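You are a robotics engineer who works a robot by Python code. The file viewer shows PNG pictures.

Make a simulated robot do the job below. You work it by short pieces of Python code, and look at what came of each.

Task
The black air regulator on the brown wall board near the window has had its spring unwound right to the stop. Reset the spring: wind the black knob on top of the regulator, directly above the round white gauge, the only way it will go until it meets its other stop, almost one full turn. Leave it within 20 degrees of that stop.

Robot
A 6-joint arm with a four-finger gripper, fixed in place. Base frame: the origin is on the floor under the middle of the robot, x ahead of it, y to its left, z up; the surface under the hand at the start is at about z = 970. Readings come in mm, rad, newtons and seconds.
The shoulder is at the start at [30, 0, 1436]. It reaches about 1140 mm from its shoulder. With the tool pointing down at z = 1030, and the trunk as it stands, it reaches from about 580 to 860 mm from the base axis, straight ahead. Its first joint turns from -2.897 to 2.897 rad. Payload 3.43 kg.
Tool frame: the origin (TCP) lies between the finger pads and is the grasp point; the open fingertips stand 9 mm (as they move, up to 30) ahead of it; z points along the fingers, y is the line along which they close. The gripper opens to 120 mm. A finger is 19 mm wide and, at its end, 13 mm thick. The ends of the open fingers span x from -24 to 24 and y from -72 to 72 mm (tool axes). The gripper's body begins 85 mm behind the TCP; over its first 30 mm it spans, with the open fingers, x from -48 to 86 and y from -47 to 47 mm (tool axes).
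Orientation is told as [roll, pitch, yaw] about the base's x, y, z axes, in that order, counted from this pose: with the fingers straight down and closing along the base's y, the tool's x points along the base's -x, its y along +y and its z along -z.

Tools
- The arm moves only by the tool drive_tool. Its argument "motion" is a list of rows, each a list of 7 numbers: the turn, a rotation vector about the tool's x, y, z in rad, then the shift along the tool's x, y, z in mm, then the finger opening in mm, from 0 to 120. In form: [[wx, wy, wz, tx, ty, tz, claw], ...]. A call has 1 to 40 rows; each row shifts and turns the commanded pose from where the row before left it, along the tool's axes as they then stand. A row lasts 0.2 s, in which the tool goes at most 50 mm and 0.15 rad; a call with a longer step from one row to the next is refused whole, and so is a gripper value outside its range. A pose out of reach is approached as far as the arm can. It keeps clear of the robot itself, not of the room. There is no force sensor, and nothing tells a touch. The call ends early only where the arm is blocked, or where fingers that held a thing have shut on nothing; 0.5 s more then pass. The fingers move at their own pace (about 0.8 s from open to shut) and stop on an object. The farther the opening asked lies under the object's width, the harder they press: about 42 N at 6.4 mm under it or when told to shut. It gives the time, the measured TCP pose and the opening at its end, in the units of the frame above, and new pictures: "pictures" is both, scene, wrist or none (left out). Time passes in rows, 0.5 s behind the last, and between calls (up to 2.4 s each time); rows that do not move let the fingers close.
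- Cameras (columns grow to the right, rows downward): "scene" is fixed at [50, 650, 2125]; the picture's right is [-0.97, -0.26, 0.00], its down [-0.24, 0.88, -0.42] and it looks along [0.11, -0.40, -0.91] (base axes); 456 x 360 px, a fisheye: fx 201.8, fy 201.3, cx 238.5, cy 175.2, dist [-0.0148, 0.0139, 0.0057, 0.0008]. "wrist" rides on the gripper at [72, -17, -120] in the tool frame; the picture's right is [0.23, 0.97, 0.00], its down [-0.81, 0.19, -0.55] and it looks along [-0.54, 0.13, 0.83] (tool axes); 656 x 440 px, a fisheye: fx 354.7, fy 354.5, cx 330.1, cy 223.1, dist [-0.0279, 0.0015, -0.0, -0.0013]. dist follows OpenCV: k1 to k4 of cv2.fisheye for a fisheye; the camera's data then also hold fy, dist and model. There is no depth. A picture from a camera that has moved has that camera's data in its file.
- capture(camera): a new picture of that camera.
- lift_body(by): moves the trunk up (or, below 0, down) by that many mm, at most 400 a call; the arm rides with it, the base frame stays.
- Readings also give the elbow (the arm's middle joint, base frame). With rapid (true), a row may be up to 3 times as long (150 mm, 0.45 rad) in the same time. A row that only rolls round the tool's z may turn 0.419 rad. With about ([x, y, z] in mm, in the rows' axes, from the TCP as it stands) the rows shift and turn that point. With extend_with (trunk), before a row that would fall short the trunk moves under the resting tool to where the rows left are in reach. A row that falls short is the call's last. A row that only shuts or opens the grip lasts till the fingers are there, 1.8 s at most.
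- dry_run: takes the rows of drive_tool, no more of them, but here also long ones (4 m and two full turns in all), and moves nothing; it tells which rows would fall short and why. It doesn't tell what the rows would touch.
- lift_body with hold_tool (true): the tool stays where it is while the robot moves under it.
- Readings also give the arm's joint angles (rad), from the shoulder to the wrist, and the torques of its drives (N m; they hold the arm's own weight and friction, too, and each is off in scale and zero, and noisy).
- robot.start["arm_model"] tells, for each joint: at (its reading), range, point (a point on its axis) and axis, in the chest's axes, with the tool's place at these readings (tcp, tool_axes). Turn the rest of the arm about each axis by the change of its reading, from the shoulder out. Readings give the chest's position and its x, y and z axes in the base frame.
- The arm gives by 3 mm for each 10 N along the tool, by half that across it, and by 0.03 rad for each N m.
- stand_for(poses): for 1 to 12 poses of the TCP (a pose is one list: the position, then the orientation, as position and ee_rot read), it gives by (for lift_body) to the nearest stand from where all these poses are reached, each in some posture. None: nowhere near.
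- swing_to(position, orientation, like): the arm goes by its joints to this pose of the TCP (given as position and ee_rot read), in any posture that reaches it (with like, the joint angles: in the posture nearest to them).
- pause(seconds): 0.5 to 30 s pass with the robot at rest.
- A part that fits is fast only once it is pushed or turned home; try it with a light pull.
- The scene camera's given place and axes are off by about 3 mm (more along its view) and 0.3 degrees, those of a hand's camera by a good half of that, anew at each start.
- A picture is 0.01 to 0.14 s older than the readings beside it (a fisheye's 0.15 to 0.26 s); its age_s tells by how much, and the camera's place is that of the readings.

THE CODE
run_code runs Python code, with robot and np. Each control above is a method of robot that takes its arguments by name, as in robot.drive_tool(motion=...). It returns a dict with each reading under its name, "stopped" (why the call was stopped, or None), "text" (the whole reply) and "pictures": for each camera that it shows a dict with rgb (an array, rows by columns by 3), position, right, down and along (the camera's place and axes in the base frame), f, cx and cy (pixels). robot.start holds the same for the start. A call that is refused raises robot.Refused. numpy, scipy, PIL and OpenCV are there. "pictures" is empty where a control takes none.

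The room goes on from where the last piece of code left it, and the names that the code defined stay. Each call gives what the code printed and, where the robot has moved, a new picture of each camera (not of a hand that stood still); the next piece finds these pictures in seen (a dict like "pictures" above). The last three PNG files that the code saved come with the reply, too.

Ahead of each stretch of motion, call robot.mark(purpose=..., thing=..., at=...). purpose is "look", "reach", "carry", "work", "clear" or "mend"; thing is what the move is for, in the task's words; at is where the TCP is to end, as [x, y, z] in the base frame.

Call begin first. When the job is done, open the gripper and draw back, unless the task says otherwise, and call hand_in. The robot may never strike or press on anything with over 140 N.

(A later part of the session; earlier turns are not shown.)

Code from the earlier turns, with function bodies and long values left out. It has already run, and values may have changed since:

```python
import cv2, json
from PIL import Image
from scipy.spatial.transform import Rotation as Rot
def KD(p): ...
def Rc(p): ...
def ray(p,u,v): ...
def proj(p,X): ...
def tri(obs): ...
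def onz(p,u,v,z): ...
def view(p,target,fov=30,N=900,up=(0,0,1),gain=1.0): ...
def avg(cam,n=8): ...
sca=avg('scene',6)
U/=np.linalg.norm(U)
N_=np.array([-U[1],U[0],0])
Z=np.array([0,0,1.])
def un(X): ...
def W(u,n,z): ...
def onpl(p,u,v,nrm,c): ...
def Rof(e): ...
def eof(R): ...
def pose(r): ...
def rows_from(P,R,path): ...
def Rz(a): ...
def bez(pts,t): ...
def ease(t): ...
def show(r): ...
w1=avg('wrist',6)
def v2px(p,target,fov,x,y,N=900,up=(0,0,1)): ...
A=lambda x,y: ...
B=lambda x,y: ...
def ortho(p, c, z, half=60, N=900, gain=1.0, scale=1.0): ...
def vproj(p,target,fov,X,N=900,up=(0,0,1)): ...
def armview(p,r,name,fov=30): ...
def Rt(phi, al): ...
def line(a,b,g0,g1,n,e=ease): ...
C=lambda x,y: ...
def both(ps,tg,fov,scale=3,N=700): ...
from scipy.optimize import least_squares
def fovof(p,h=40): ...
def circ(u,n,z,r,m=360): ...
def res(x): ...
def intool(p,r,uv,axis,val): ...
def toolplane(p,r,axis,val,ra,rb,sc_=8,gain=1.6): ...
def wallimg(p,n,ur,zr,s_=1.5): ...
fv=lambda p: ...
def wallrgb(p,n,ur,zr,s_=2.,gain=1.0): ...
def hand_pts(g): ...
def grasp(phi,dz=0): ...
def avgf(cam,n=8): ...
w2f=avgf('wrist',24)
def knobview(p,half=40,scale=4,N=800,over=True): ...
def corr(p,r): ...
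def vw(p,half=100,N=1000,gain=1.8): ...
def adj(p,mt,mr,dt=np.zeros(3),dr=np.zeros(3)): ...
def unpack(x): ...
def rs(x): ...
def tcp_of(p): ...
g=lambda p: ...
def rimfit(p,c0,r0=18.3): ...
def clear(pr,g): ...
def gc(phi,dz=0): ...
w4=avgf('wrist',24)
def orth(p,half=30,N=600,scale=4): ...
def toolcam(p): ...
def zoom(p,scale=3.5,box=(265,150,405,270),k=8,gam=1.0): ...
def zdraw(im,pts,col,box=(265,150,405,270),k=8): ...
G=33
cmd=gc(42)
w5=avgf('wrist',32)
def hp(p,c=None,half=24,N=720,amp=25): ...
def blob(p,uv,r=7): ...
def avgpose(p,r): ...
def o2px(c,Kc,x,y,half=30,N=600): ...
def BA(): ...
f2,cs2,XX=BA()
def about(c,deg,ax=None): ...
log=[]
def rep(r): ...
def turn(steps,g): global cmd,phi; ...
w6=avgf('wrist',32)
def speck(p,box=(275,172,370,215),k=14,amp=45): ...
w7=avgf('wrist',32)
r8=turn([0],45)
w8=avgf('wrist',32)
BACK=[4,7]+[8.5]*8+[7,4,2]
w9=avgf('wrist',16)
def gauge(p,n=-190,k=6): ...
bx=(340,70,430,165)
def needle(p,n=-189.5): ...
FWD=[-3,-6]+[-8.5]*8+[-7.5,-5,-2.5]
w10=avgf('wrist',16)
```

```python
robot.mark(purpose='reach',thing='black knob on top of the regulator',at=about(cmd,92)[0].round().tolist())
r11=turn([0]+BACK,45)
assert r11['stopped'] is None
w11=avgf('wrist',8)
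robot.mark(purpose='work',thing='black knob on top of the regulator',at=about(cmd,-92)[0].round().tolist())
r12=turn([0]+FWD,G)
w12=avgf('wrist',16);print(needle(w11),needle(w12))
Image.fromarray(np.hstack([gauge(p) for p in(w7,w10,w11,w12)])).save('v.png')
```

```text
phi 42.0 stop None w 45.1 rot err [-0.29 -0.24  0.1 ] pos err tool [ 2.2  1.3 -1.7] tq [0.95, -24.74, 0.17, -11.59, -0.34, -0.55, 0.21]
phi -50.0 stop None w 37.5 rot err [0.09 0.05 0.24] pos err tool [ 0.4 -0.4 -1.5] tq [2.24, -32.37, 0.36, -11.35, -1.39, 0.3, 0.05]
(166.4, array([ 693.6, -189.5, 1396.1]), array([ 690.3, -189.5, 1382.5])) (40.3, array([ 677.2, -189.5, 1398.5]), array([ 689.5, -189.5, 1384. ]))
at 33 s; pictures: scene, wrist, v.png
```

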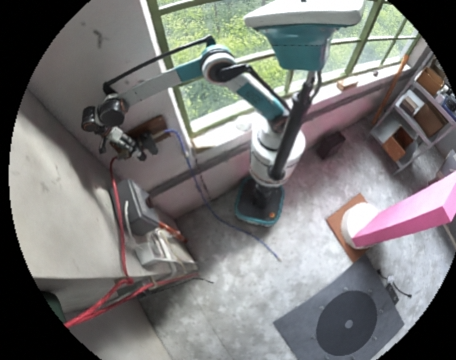

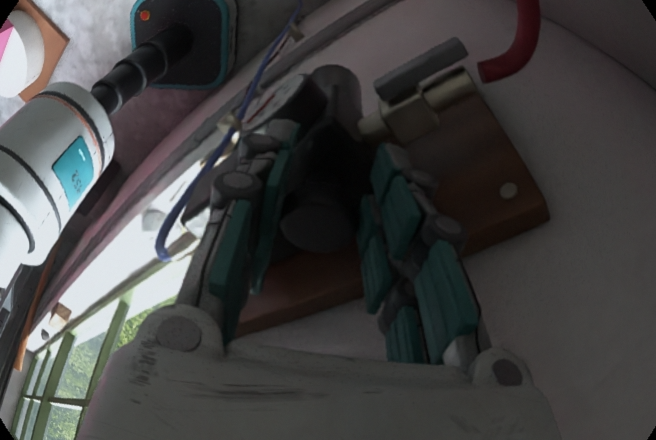

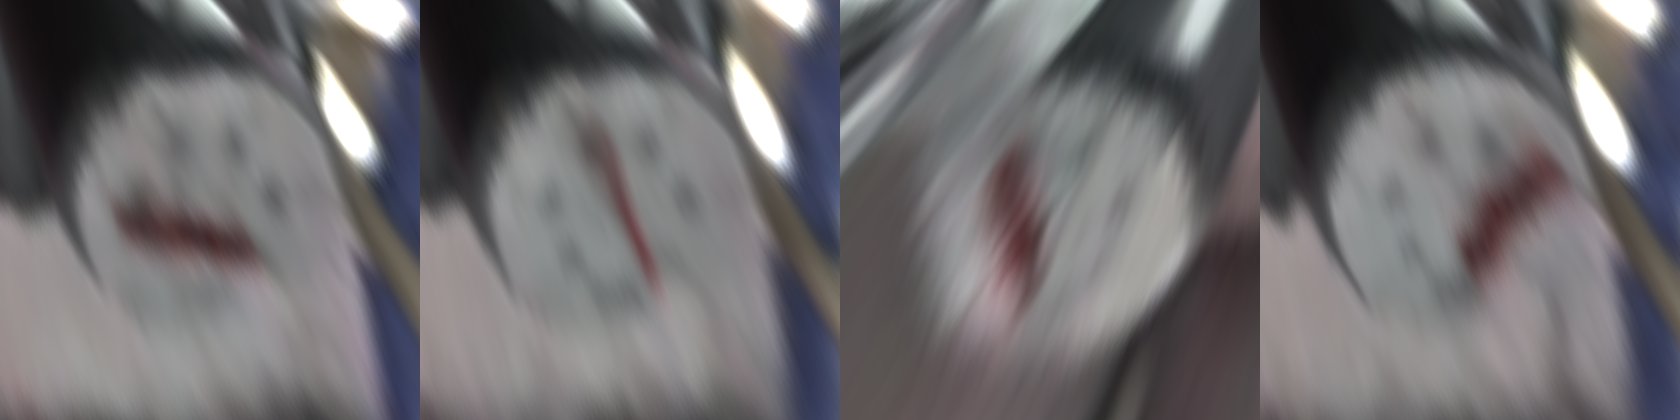

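```python
robot.mark(purpose='reach',thing='black knob on top of the regulator',at=about(cmd,92)[0].round().tolist())
r13=turn([0]+BACK,45)
assert r13['stopped'] is None
robot.mark(purpose='work',thing='black knob on top of the regulator',at=about(cmd,-68)[0].round().tolist())
r14=turn([0,-3,-6,-8,-8,-7,-6,-5,-3],G)
w14=avgf('wrist',16);print(needle(w14))
Image.fromarray(np.hstack([gauge(p) for p in(w2f,w12,w14)])).save('v.png')
```

```text
phi 42.0 stop None w 45.3 rot err [-0.28 -0.02  0.1 ] pos err tool [ 0.9  0.4 -3.9] tq [0.58, -24.56, 0.1, -12.39, -0.22, -0.66, 0.15]
phi -4.0 stop None w 37.4 rot err [-0.04 -0.26  0.58] pos err tool [ 0.6 -1.1 -1.4] tq [2.13, -27.27, -0.27, -12.12, -0.74, -0.21, 0.45]
(75.3, array([ 672.6, -189.5, 1390. ]), array([ 694.1, -189.5, 1384.3]))
at 39 s; pictures: scene, wrist, v.png
```

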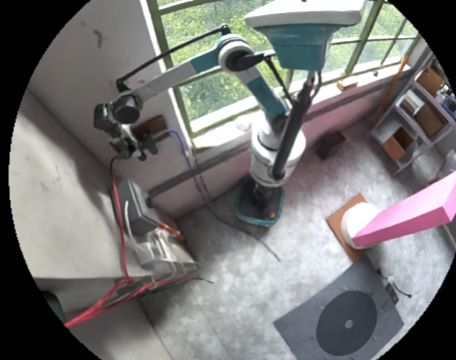

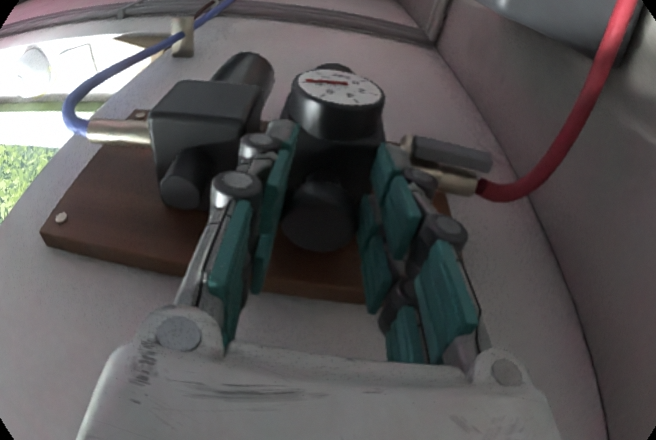

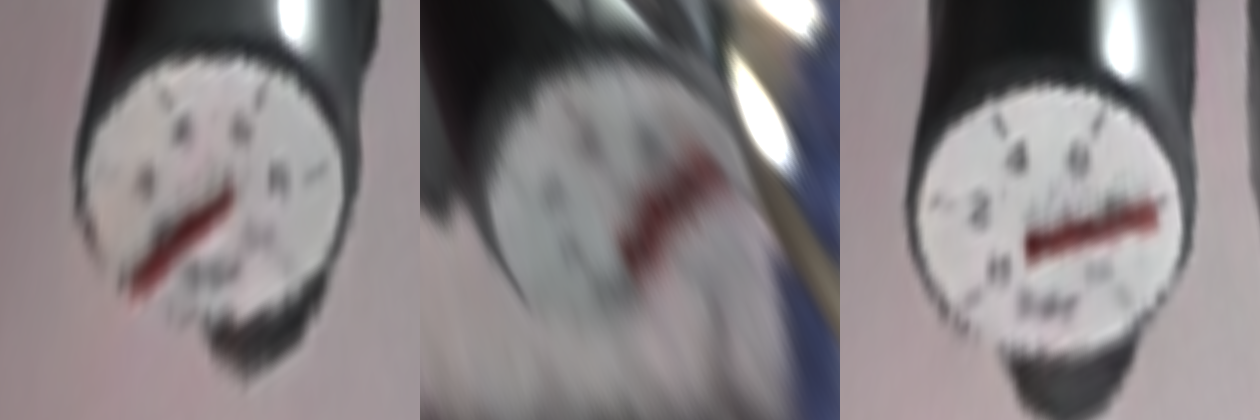

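```python
ws=[w14];prev=needle(w14)[0]
for i in range(2):
    r=turn([-3,-3],G);w_=avgf('wrist',16);ws.append(w_);nd=needle(w_);print(nd)
    if r['stopped'] or r['joint torques'][6]>0.7 or nd[0]-prev<1.5: break
    prev=nd[0]
Image.fromarray(np.hstack([gauge(p) for p in ws])).save('v.png')
```

```text
phi -10.0 stop None w 37.4 rot err [-0.08  0.15  1.36] pos err tool [ 0.8 -1.1 -2.4] tq [1.15, -27.82, 0.37, -11.24, -0.61, 0.48, 0.64]
(78.9, array([ 670.3, -189.5, 1388.5]), array([ 694.1, -189.5, 1383.9]))
phi -16.0 stop None w 37.4 rot err [-0.05 -0.09  0.99] pos err tool [ 1.6 -1.9 -1.6] tq [1.31, -29.01, 0.54, -11.37, -0.67, 0.63, 0.51]
(84.5, array([ 672.8, -189.5, 1388. ]), array([ 692. , -189.5, 1386.2]))
at 41 s; pictures: scene, wrist, v.png
```

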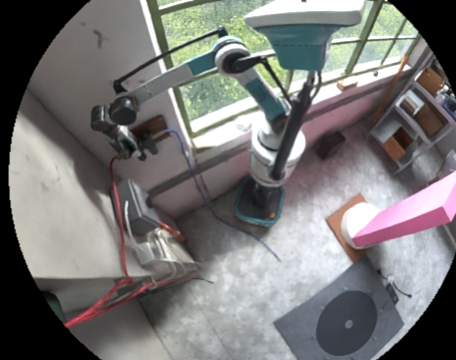

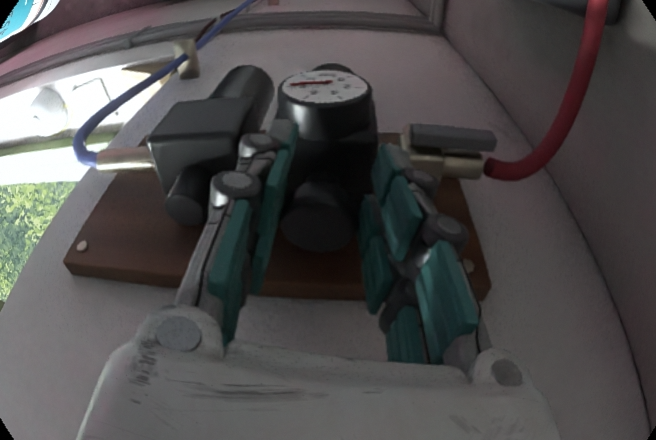

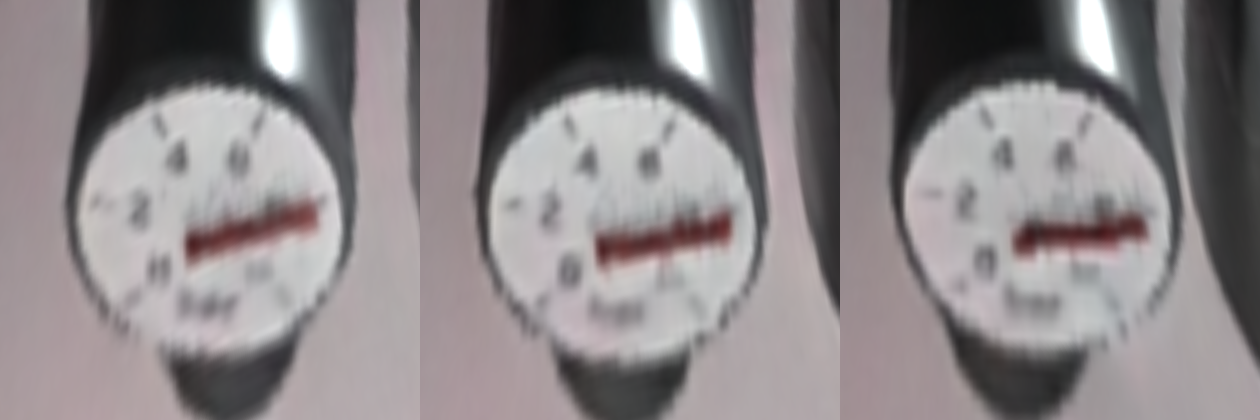

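```python
def gaugef(p,n=-191,k=8):
    c=adj(p,f2.x[:3],f2.x[3:6]/1000);c['rgb']=p['f32'];return wallrgb(c,n,(658,718),(1355,1420),k,1.4)
gs=[gaugef(p) for p in ws];ref=gs[0].astype(np.float32).mean(2);out=[]
for g_ in gs:
    M=np.eye(2,3,dtype=np.float32)
    cc,M=cv2.findTransformECC(cv2.GaussianBlur(np.clip(ref,70,150),(0,0),4),cv2.GaussianBlur(np.clip(g_.astype(np.float32).mean(2),70,150),(0,0),4),M,cv2.MOTION_TRANSLATION)
    a=cv2.warpAffine(g_,M,g_.shape[1::-1],flags=cv2.INTER_CUBIC|cv2.WARP_INVERSE_MAP);out.append(a)
    af=a.astype(float);red=np.clip(af[...,0]-af[...,1]-15,0,None);red[:200]=0;red[380:]=0;red[:,:150]=0;red[:,410:]=0
    col=red.sum(0);xs=np.nonzero(col>0.7*col.max())[0];xs=np.arange(xs[0]+8,xs[-1]-8);ys=(red[:,xs]*np.arange(len(red))[:,None]).sum(0)/col[xs]
    pf=np.polyfit(xs,ys,1);print(M[:,2],round(90+np.degrees(np.arctan(pf[0])),1),xs[[0,-1]],np.polyval(pf,[240,360]).round(1))
Image.fromarray(np.vstack([np.hstack(out),np.hstack([zoom(p,1.4,(272,55,392,120),4) for p in ws])])).save('v.png')
for ph,r in log: print(round(ph),r['width'],r['joint angles'],r['joint torques'])
```

```text
[ 1.9291374e-08 -8.4623615e-08] 75.3 [222 369] [303.8 272.4]
[-16.0935     7.320179] 77.9 [225 379] [308.1 282.4]
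[-30.318373   -2.8430517] 85.4 [309 353] [307.2 297.5]
30 37.8 [-0.538, 0.438, 0.0, 1.866, -0.155, 1.424, 0.813] [1.76, -26.7, 0.07, -11.32, -1.16, -0.05, 0.13]
-50 37.8 [-0.546, 0.67, 0.0, 1.728, -0.171, 1.691, 2.197] [2.11, -31.39, 0.1, -10.44, -1.48, 0.52, 0.21]
-50 45.2 [-0.546, 0.672, 0.0, 1.73, -0.173, 1.693, 2.201] [1.2, -29.82, -0.31, -11.34, -0.58, 0.15, 0.2]
42 45.2 [-0.52, 0.415, 0.0, 1.878, -0.12, 1.393, 0.592] [0.97, -25.28, -0.27, -11.37, -0.35, -0.76, 0.18]
-50 37.6 [-0.545, 0.668, 0.0, 1.728, -0.166, 1.688, 2.201] [2.29, -31.13, 0.33, -11.94, -1.11, 0.85, 0.09]
42 45.1 [-0.522, 0.415, 0.0, 1.876, -0.12, 1.393, 0.59] [0.95, -24.74, 0.17, -11.59, -0.34, -0.55, 0.21]
-50 37.5 [-0.545, 0.67, 0.0, 1.728, -0.166, 1.689, 2.196] [2.24, -32.37, 0.36, -11.35, -1.39, 0.3, 0.05]
42 45.3 [-0.52, 0.417, 0.0, 1.874, -0.12, 1.393, 0.586] [0.58, -24.56, 0.1, -12.39, -0.22, -0.66, 0.15]
-4 37.4 [-0.565, 0.525, 0.0, 1.82, -0.209, 1.532, 1.421] [2.13, -27.27, -0.27, -12.12, -0.74, -0.21, 0.45]
-10 37.4 [-0.567, 0.545, 0.0, 1.808, -0.209, 1.557, 1.511] [1.15, -27.82, 0.37, -11.24, -0.61, 0.48, 0.64]
-16 37.4 [-0.567, 0.56, 0.0, 1.799, -0.213, 1.574, 1.621] [1.31, -29.01, 0.54, -11.37, -0.67, 0.63, 0.51]
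at 41 s; pictures: v.png
```

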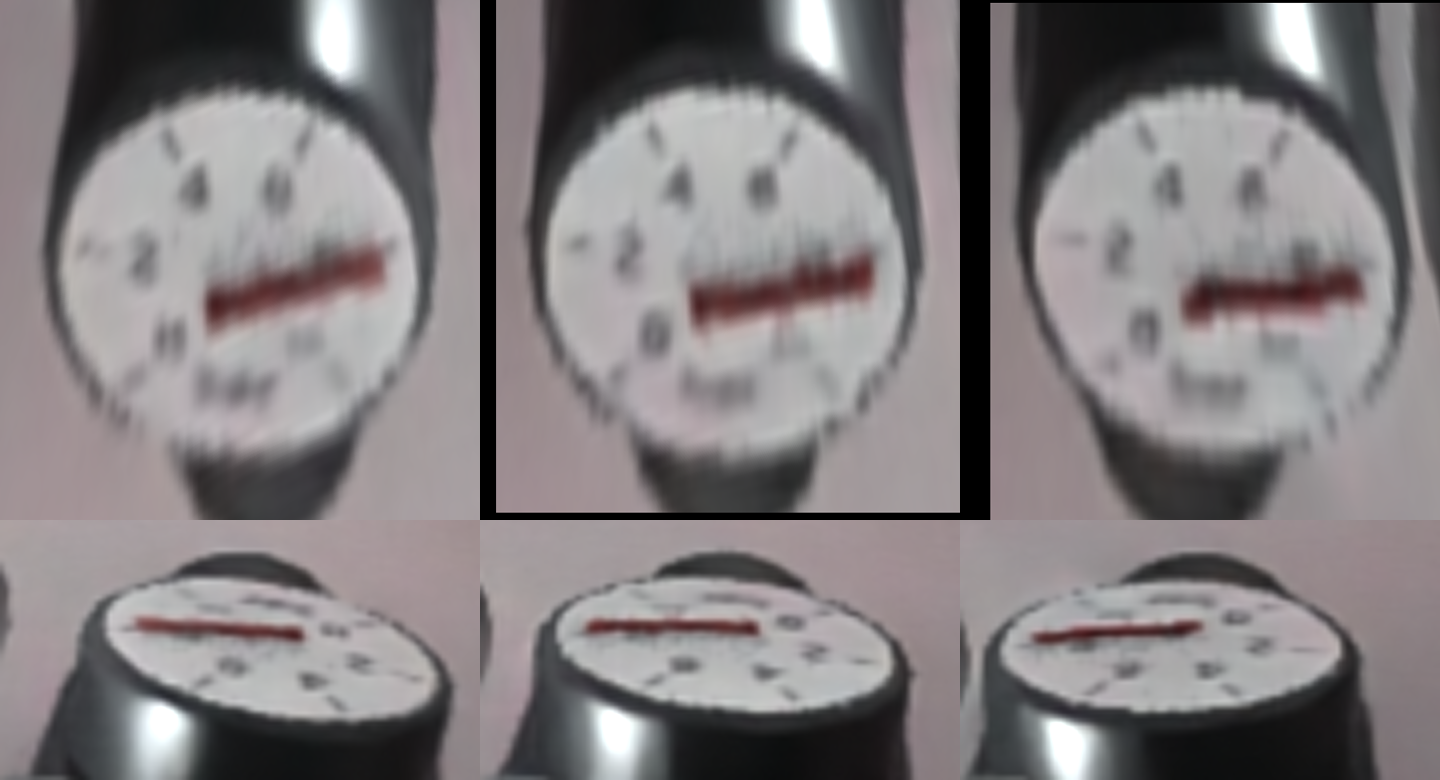

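```python
w17=avgf('wrist',16)
print(cv2.phaseCorrelate(g(ws[-1]),g(w17)))
def brd(p):
    c=adj(p,f2.x[:3],f2.x[3:6]/1000);c['rgb']=p['f32'];return wallrgb(c,-279,(420,920),(1270,1480),1.6,1.8)
for p in ws+[w17]: print(un(tcp_of(p)[0]),np.degrees(eof(tcp_of(p)[1])).round(2))
ims=[brd(p).copy() for p in [w2f,w12]+ws+[w17]]
for im in ims:
    for u_ in(514.1,776.6): cv2.drawMarker(im,(int((920-u_)*1.6),int((1480-1437)*1.6)),(0,255,0),cv2.MARKER_CROSS,14,1)
    cv2.line(im,(0,int((1480-1451.2)*1.6)),(800,int((1480-1451.2)*1.6)),(0,255,0),1)
Image.fromarray(np.vstack([np.hstack(ims[i:i+2]) for i in(0,2,4)])).save('v.png')
Image.fromarray((255*(w17['f32']/255)**0.7).astype(np.uint8)).resize((1312,880),Image.LANCZOS).save('w.png')
```

```text
((0.0001938839248794011, -0.001884398563419154), 0.9996186365683873)
[ 689.6 -215.4 1459.2] [  0.19 -12.12 -48.96]
[ 692.7 -215.6 1459.5] [ -0.19 -12.   -54.08]
[ 694.9 -216.  1459.2] [  0.18 -12.22 -60.41]
[ 694.9 -216.  1459.2] [  0.18 -12.22 -60.41]
at 41 s; pictures: v.png, w.png
```

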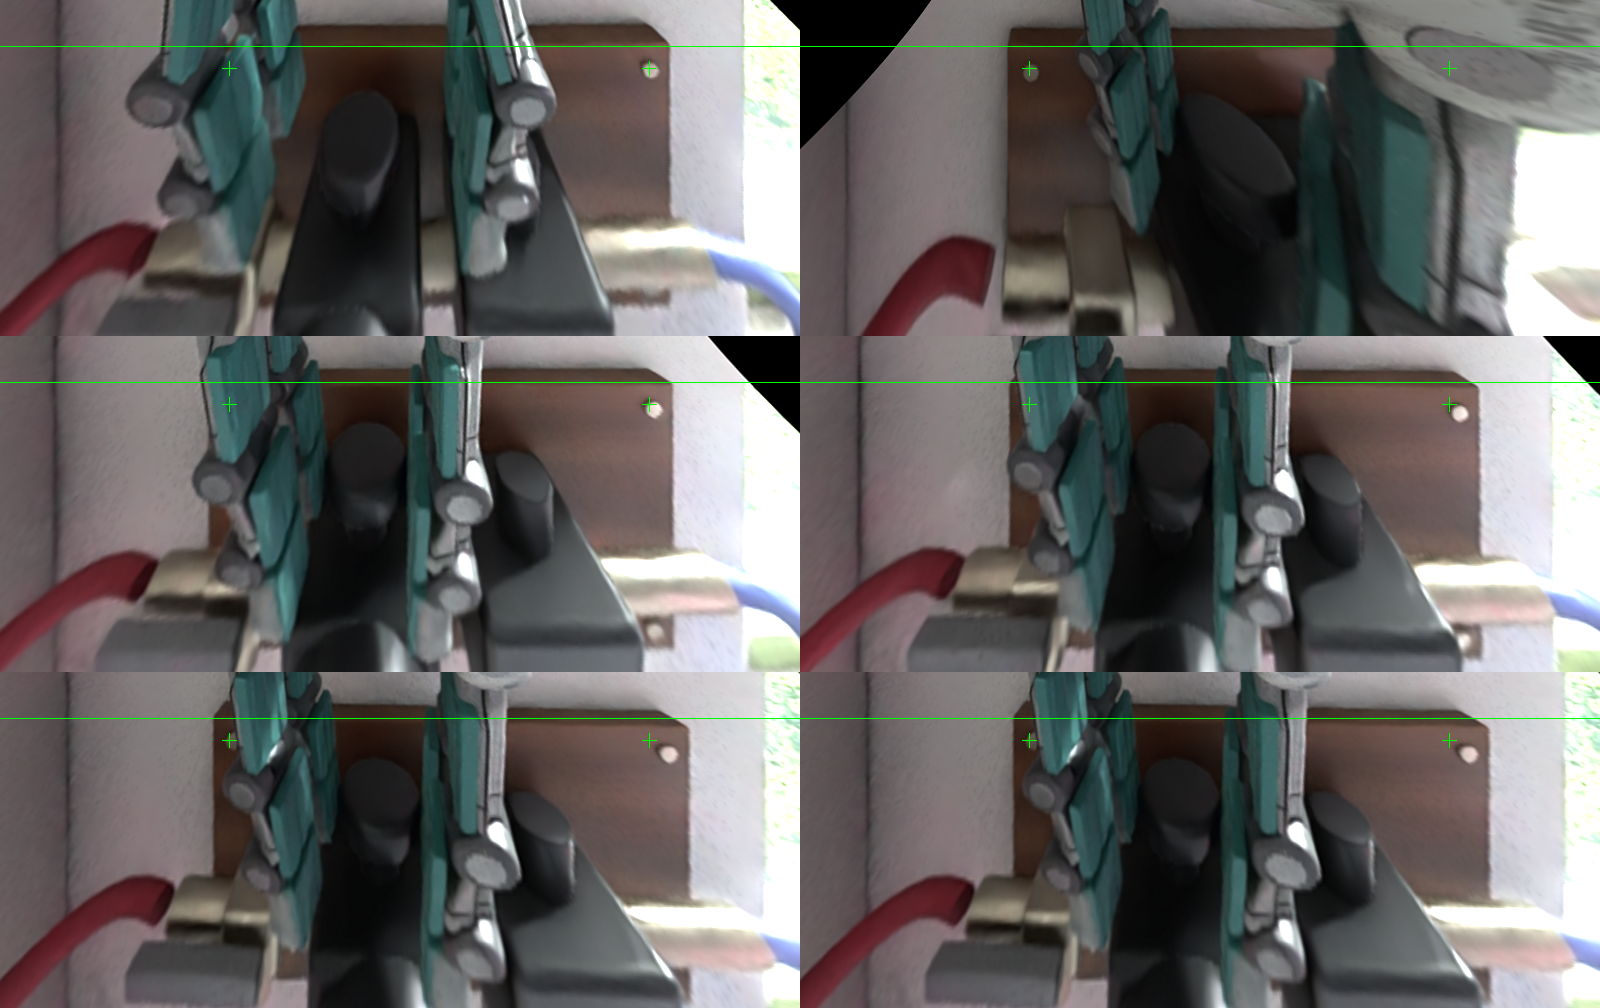

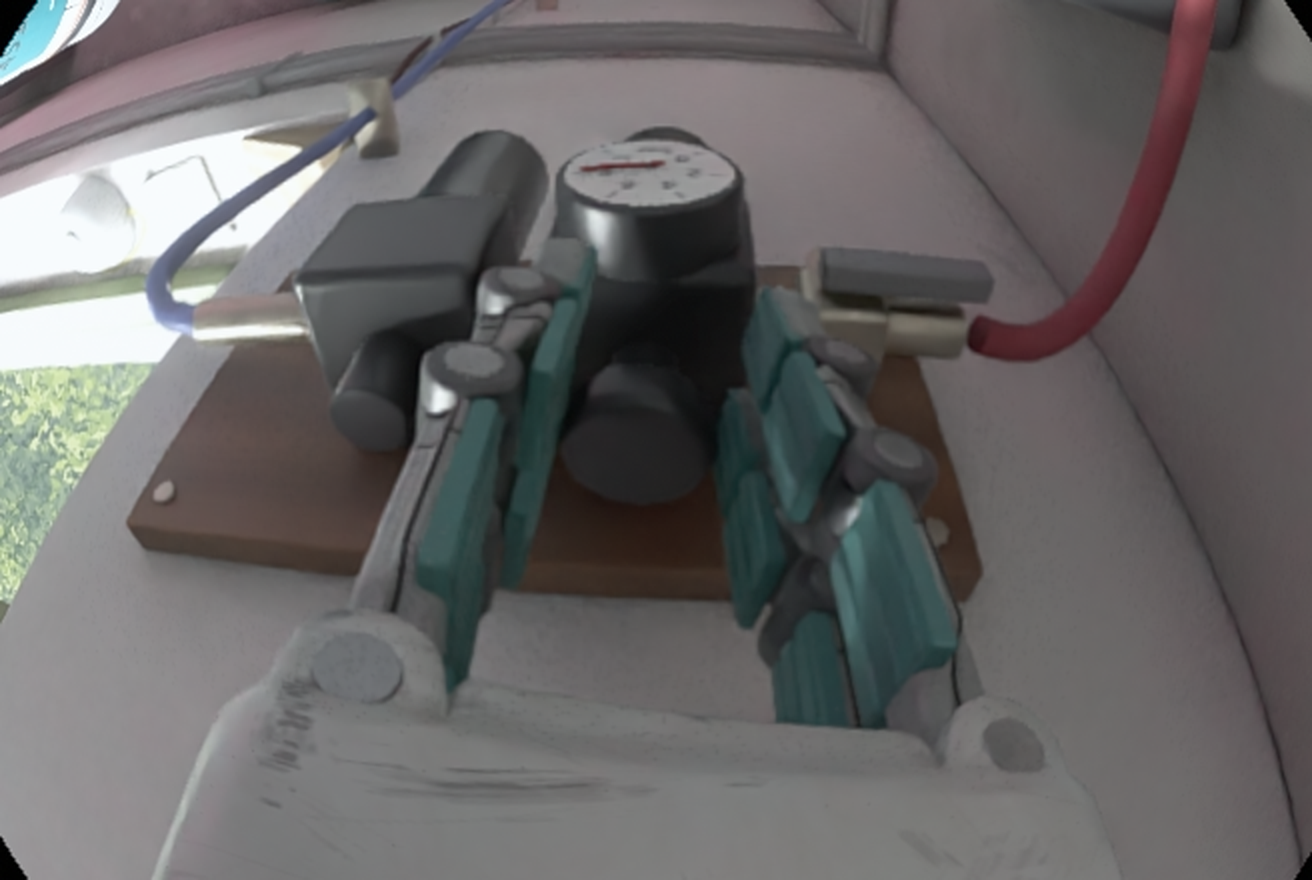

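```python
from scipy.optimize import minimize
def cam_(p,x):
    c=adj(p,f2.x[:3],f2.x[3:6]/1000);Q=Rot.from_rotvec(np.radians(x[:3])).as_matrix();o=W(688,-240,1440)
    c['position']=o+Q@(c['position']-o)+x[3:];c['right'],c['down'],c['along']=(Q@Rc(c)).T;c['rgb']=p['f32'];return c
g8=lambda p:(255*(p['f32'].mean(2)/255)**0.6).astype(np.uint8)
# fixed points with rough depth, picked in the last picture
pl=[((82,246),-279),((65,262),-280),((490,286),-280),((443,33),-295),((186,66),-285),((97,160),-240),((149,138),-213),((495,141),-205),((412,128),-205),((481,167),-240),((612,20),None),((100,80),-330)]
P0_=np.float32([q for q,_ in pl]);c17=cam_(w17,np.zeros(6))
tr={2:P0_}
for i in(1,0):
    cA=cam_(ws[i+1],np.zeros(6));Xs=np.array([onpl(cA,*q,N_,n) if n else onpl(cA,*q,U,895) for q,(_,n) in zip(tr[i+1],pl)])
    init=proj(cam_(ws[i],np.zeros(6)),Xs).astype(np.float32)
    tr[i],st,_=cv2.calcOpticalFlowPyrLK(g8(ws[i+1]),g8(ws[i]),tr[i+1],init,winSize=(15,15),maxLevel=1,flags=cv2.OPTFLOW_USE_INITIAL_FLOW)
cA=cam_(ws[0],np.zeros(6));Xs=np.array([onpl(cA,*q,N_,n) if n else onpl(cA,*q,U,895) for q,(_,n) in zip(tr[0],pl)])
out=[]
for i in range(3):
    f=least_squares(lambda x:np.r_[(proj(cam_(ws[i],x),Xs)-tr[i]).ravel(),x[3:]],np.zeros(6),loss='soft_l1')
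    c=cam_(ws[i],f.x);a=wallrgb(c,-191,(658,718),(1355,1420),8,1.4);out.append(a)
    af=a.astype(float);red=np.clip(af[...,0]-af[...,1]-15,0,None);red[:200]=0;red[380:]=0;red[:,:150]=0;red[:,410:]=0
    yy,xx=np.nonzero(red);pf=np.polyfit(xx,yy,1,w=np.sqrt(red[yy,xx]))
    print(f.x.round(2),np.abs(f.fun).mean().round(2),'needle',round(90+np.degrees(np.arctan(pf[0])),1))
Image.fromarray(np.hstack(out)).save('v.png')
```

```text
[-0.  0. -0. -0. -0. -0.] 0.0 needle 75.6
[ 0.02 -0.11  1.01 -0.5  -1.58 -0.66] 2.86 needle 76.5
[ 0.27  0.16  2.29 -0.83 -2.1  -0.99] 3.36 needle 78.9
at 41 s; pictures: v.png
```

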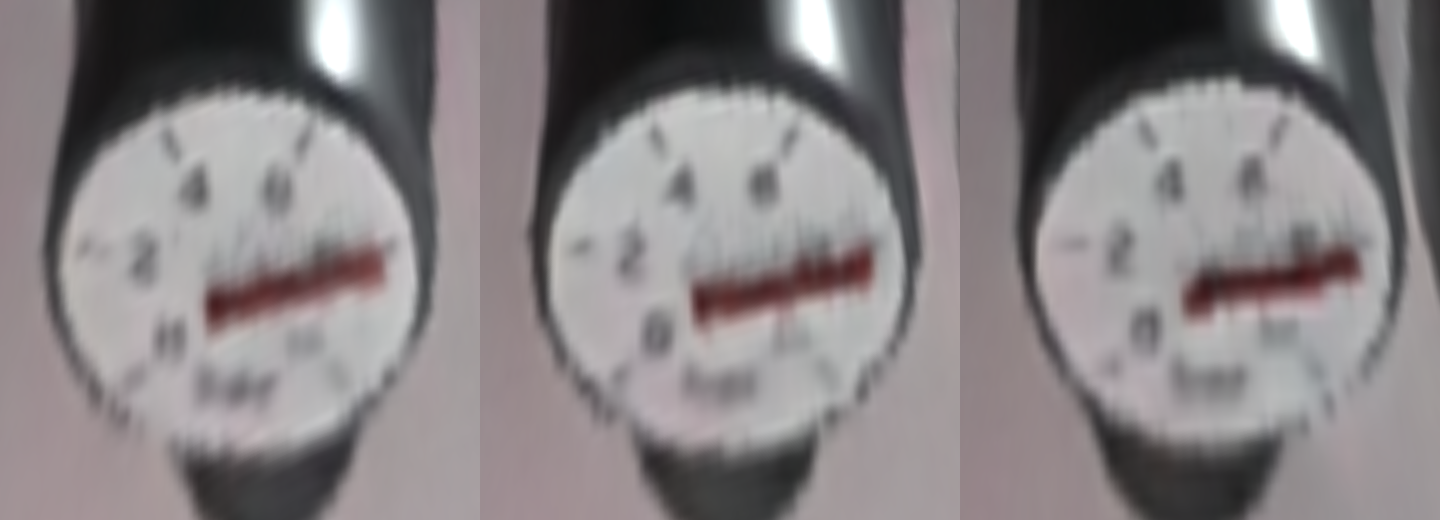

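```python
r18=robot.pause(seconds=0.5);rep(r18)
w18=avgf('wrist',16);print(needle(w18),np.degrees(eof(tcp_of(w18)[1])).round(2))
im=brd(w18).copy()
for u_ in(514.1,776.6): cv2.drawMarker(im,(int((920-u_)*1.6),int((1480-1437)*1.6)),(0,255,0),cv2.MARKER_CROSS,14,1)
Image.fromarray(im).save('w.png')
Image.fromarray(np.hstack([gaugef(p) for p in(w14,w17,w18)])).save('v.png')
```

```text
phi -16.0 stop None w 37.4 rot err [-0.1  -0.25  0.9 ] pos err tool [ 1.6 -1.9 -1.6] tq [1.44, -29.25, 0.24, -11.79, -0.73, 0.35, 0.53]
(78.5, array([ 671.3, -189.5, 1389.2]), array([ 691. , -189.5, 1385.2])) [  0.25 -12.2  -60.52]
at 41 s; pictures: scene, wrist, w.png, v.png
```

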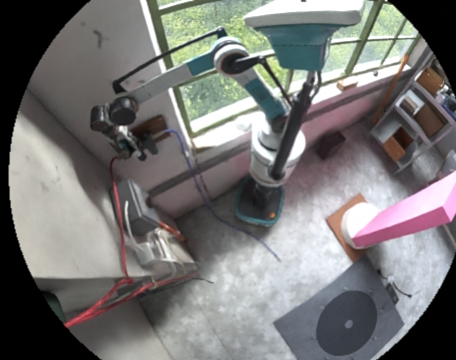

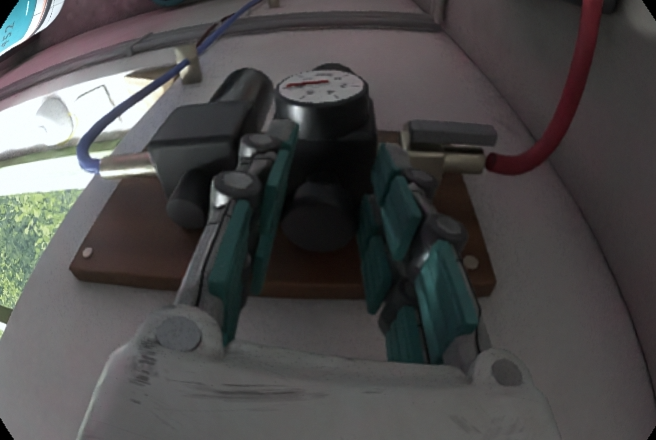

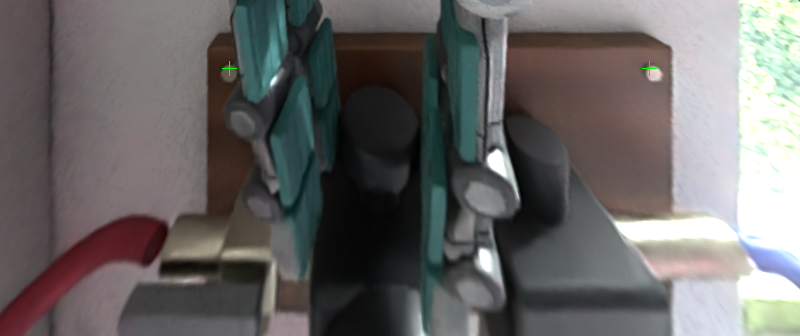

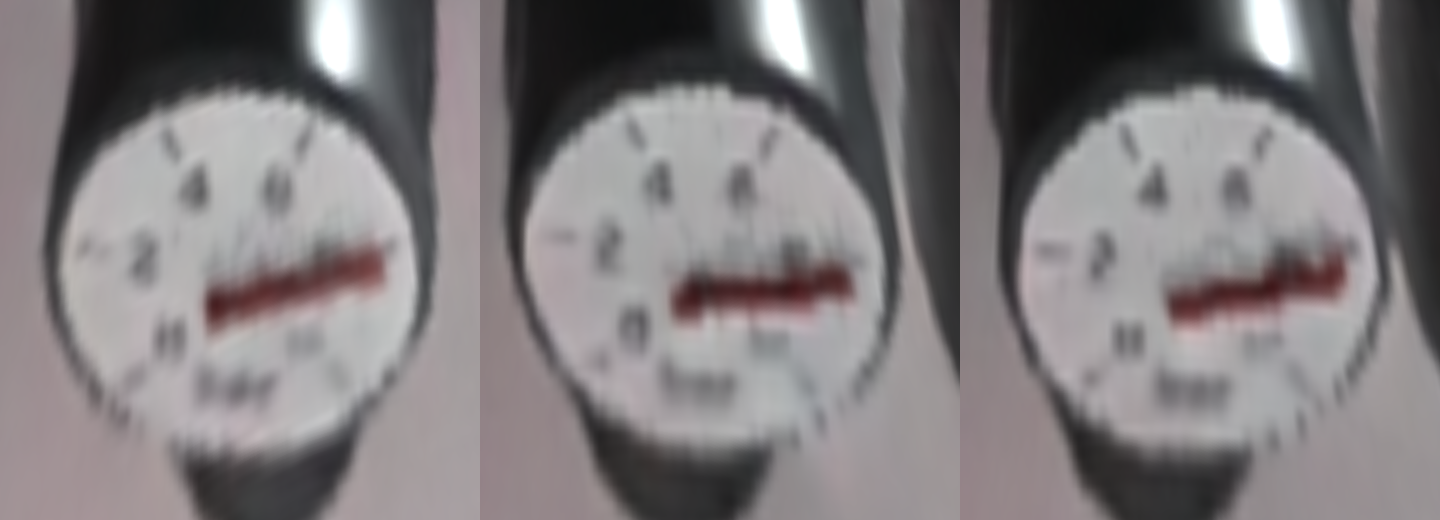

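```python
r19=turn([-3,-3,-3,-1,0],30)
w19=avgf('wrist',16);print(needle(w19),np.degrees(eof(tcp_of(w19)[1])).round(2))
Image.fromarray(np.hstack([gaugef(p) for p in(w14,w18,w19)])).save('v.png')
```

```text
phi -26.0 stop None w 37.4 rot err [0.02 0.01 1.46] pos err tool [-0.5 -1.4 -0.8] tq [0.75, -29.5, 0.3, -12.64, -0.33, 0.59, 0.81]
(78.8, array([ 673.5, -189.5, 1395.6]), array([ 694.5, -189.5, 1391.4])) [  0.18 -12.09 -69.8 ]
at 42 s; pictures: scene, wrist, v.png
```

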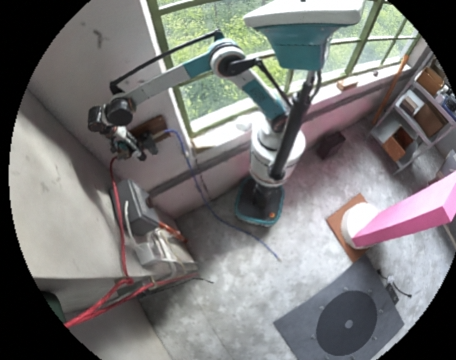

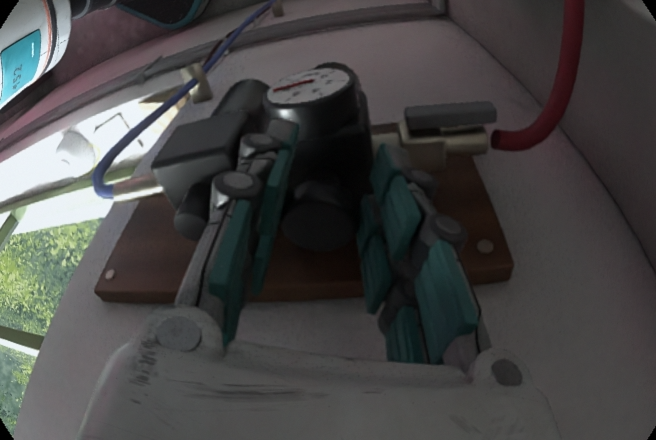

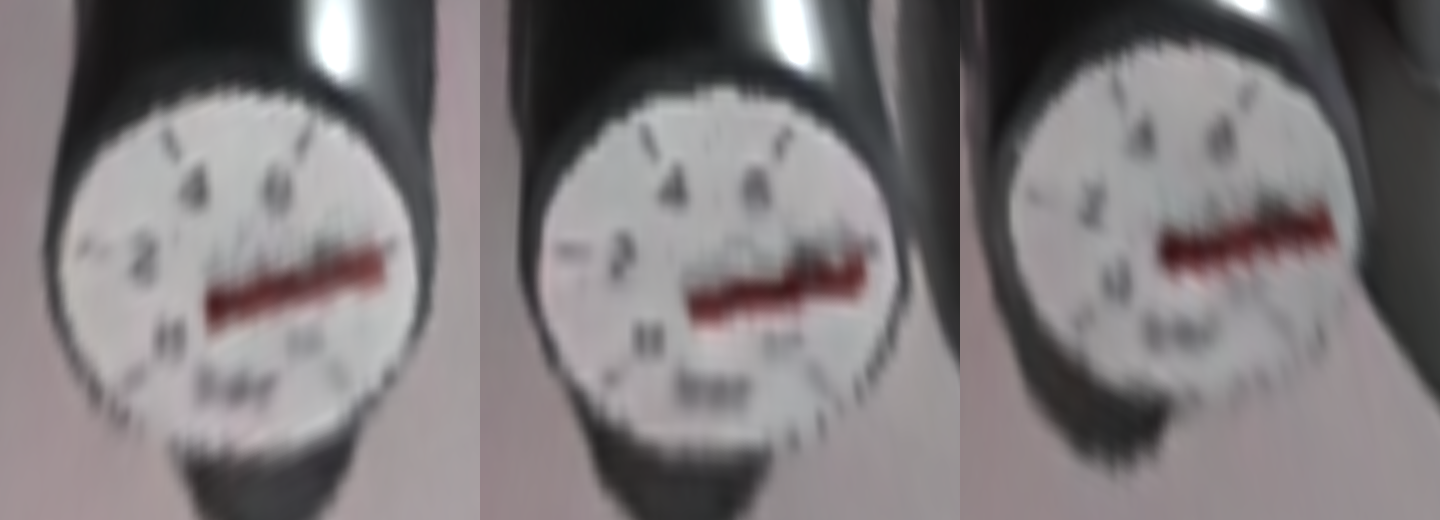

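```python
end=cmd[0]+W(-25,70,110)
robot.mark(purpose='clear',thing='black knob on top of the regulator',at=end.round().tolist())
ctrl=[cmd[0],cmd[0]+W(0,3,60),end]
path=[(cmd[0],cmd[1],52)]+[(bez(ctrl,ease(i/6)),cmd[1],g_) for i,g_ in zip(range(1,7),(52,52,60,70,80,90))]
for p,R,g_ in path: print(un(p),clear((p,R),g_))
r20=robot.drive_tool(motion=rows_from(*cmd,path));cmd=path[-1][:2];rep(r20)
w20=avgf('wrist',16);s20=avgf('scene',6);print(needle(w20))
Image.fromarray(np.hstack([gaugef(p) for p in(w2f,w18,w20)])).save('v.png')
Image.fromarray(np.hstack([view(p,W(680,-245,1400),30,700,gain=1.5) for p in(sca,s20)])).save('s.png')
Image.fromarray((255*(w20['f32']/255)**0.7).astype(np.uint8)).resize((1312,880),Image.LANCZOS).save('w.png')
```

```text
[ 700.6 -221.  1458.3] {'board': 14.8, 'wall': 25.1, 'low': 1425.0, 'small': 25.5}
[ 700.3 -219.3 1472.6] {'board': 16.5, 'wall': 26.8, 'low': 1439.3, 'small': 28.0}
[ 698.4 -213.6 1493. ] {'board': 26.6, 'wall': 32.5, 'low': 1459.6, 'small': 41.1}
[ 694.4 -202.  1515.8] {'board': 50.0, 'wall': 44.1, 'low': 1483.2, 'small': 62.3}
[ 688.2 -185.1 1537.8] {'board': 77.7, 'wall': 60.8, 'low': 1506.7, 'small': 88.5}
[ 681.3 -166.2 1556.2] {'board': 104.2, 'wall': 77.9, 'low': 1527.0, 'small': 113.7}
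[ 675.6 -151.  1568.3] {'board': 124.2, 'wall': 91.4, 'low': 1541.8, 'small': 134.6}
phi -26.0 stop None w 90.3 rot err [-0.03 -0.37 -0.13] pos err tool [ 0.6 -1.9 -2.3] tq [1.13, -25.49, 0.33, -11.36, -0.51, 0.04, 0.2]
(75.7, array([ 666.7, -189.5, 1380.7]), array([ 684.8, -189.5, 1376.1]))
at 45 s; pictures: scene, wrist, v.png, s.png, w.png
```

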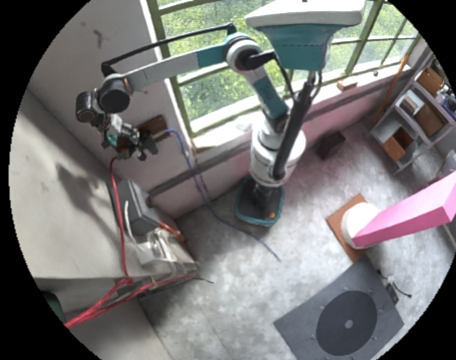

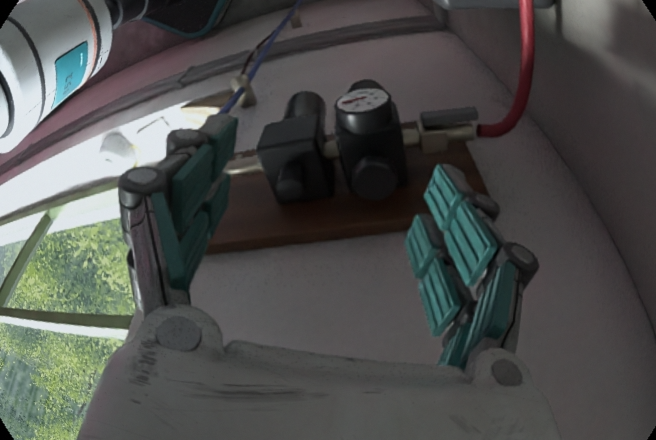

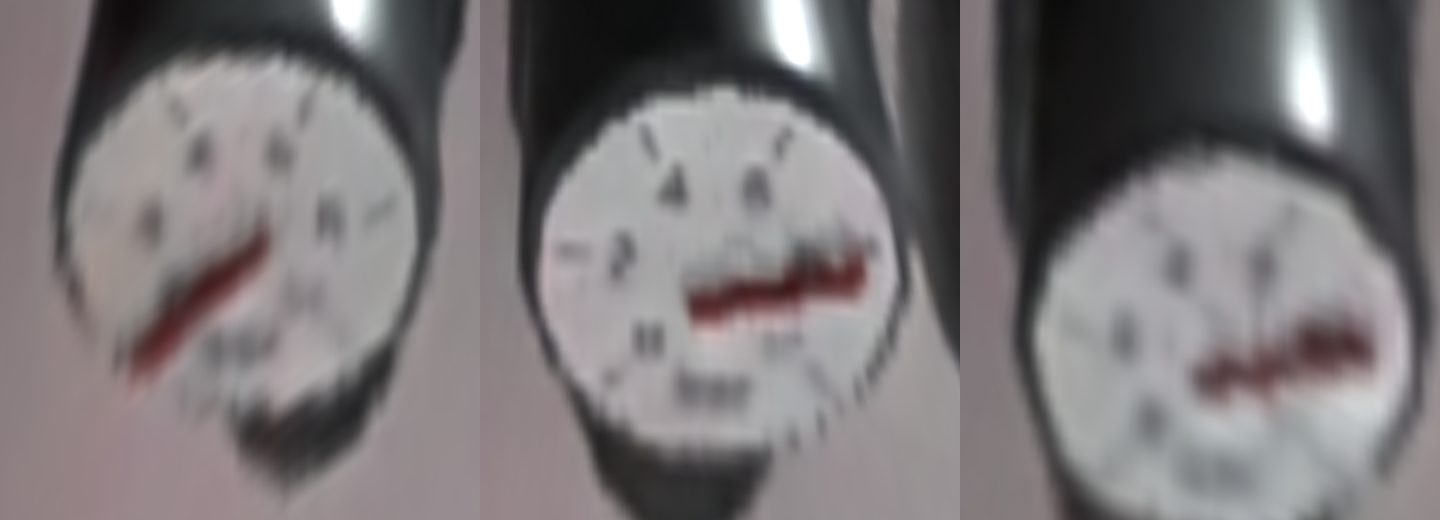

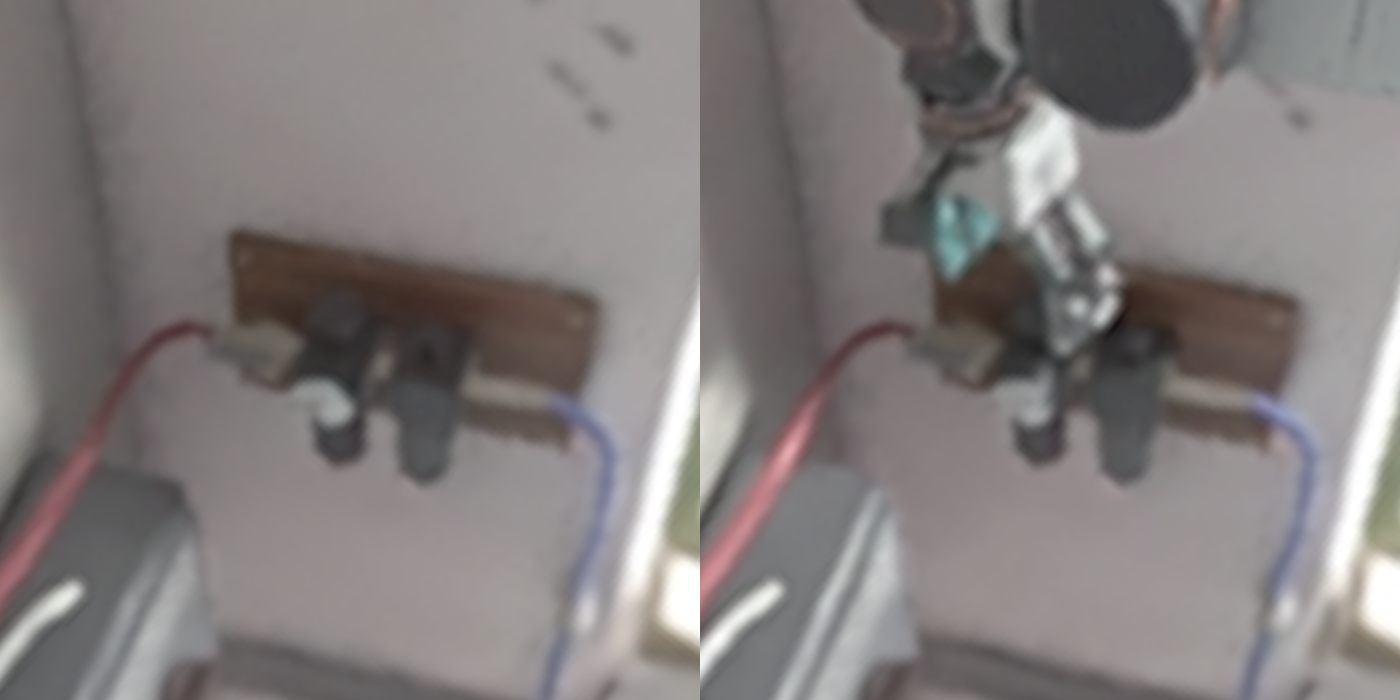

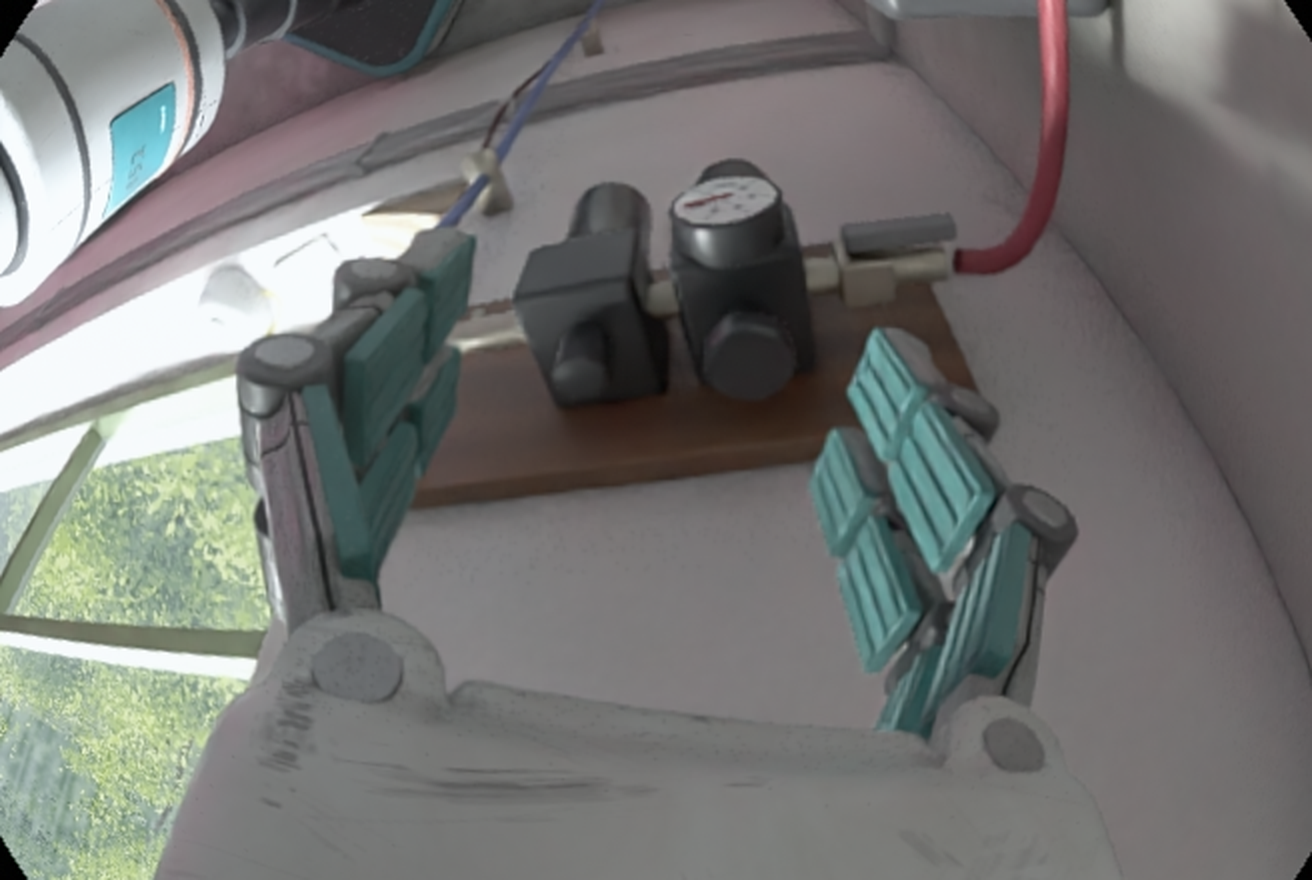

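Request:
hand_in()

```text
Handed in.
```

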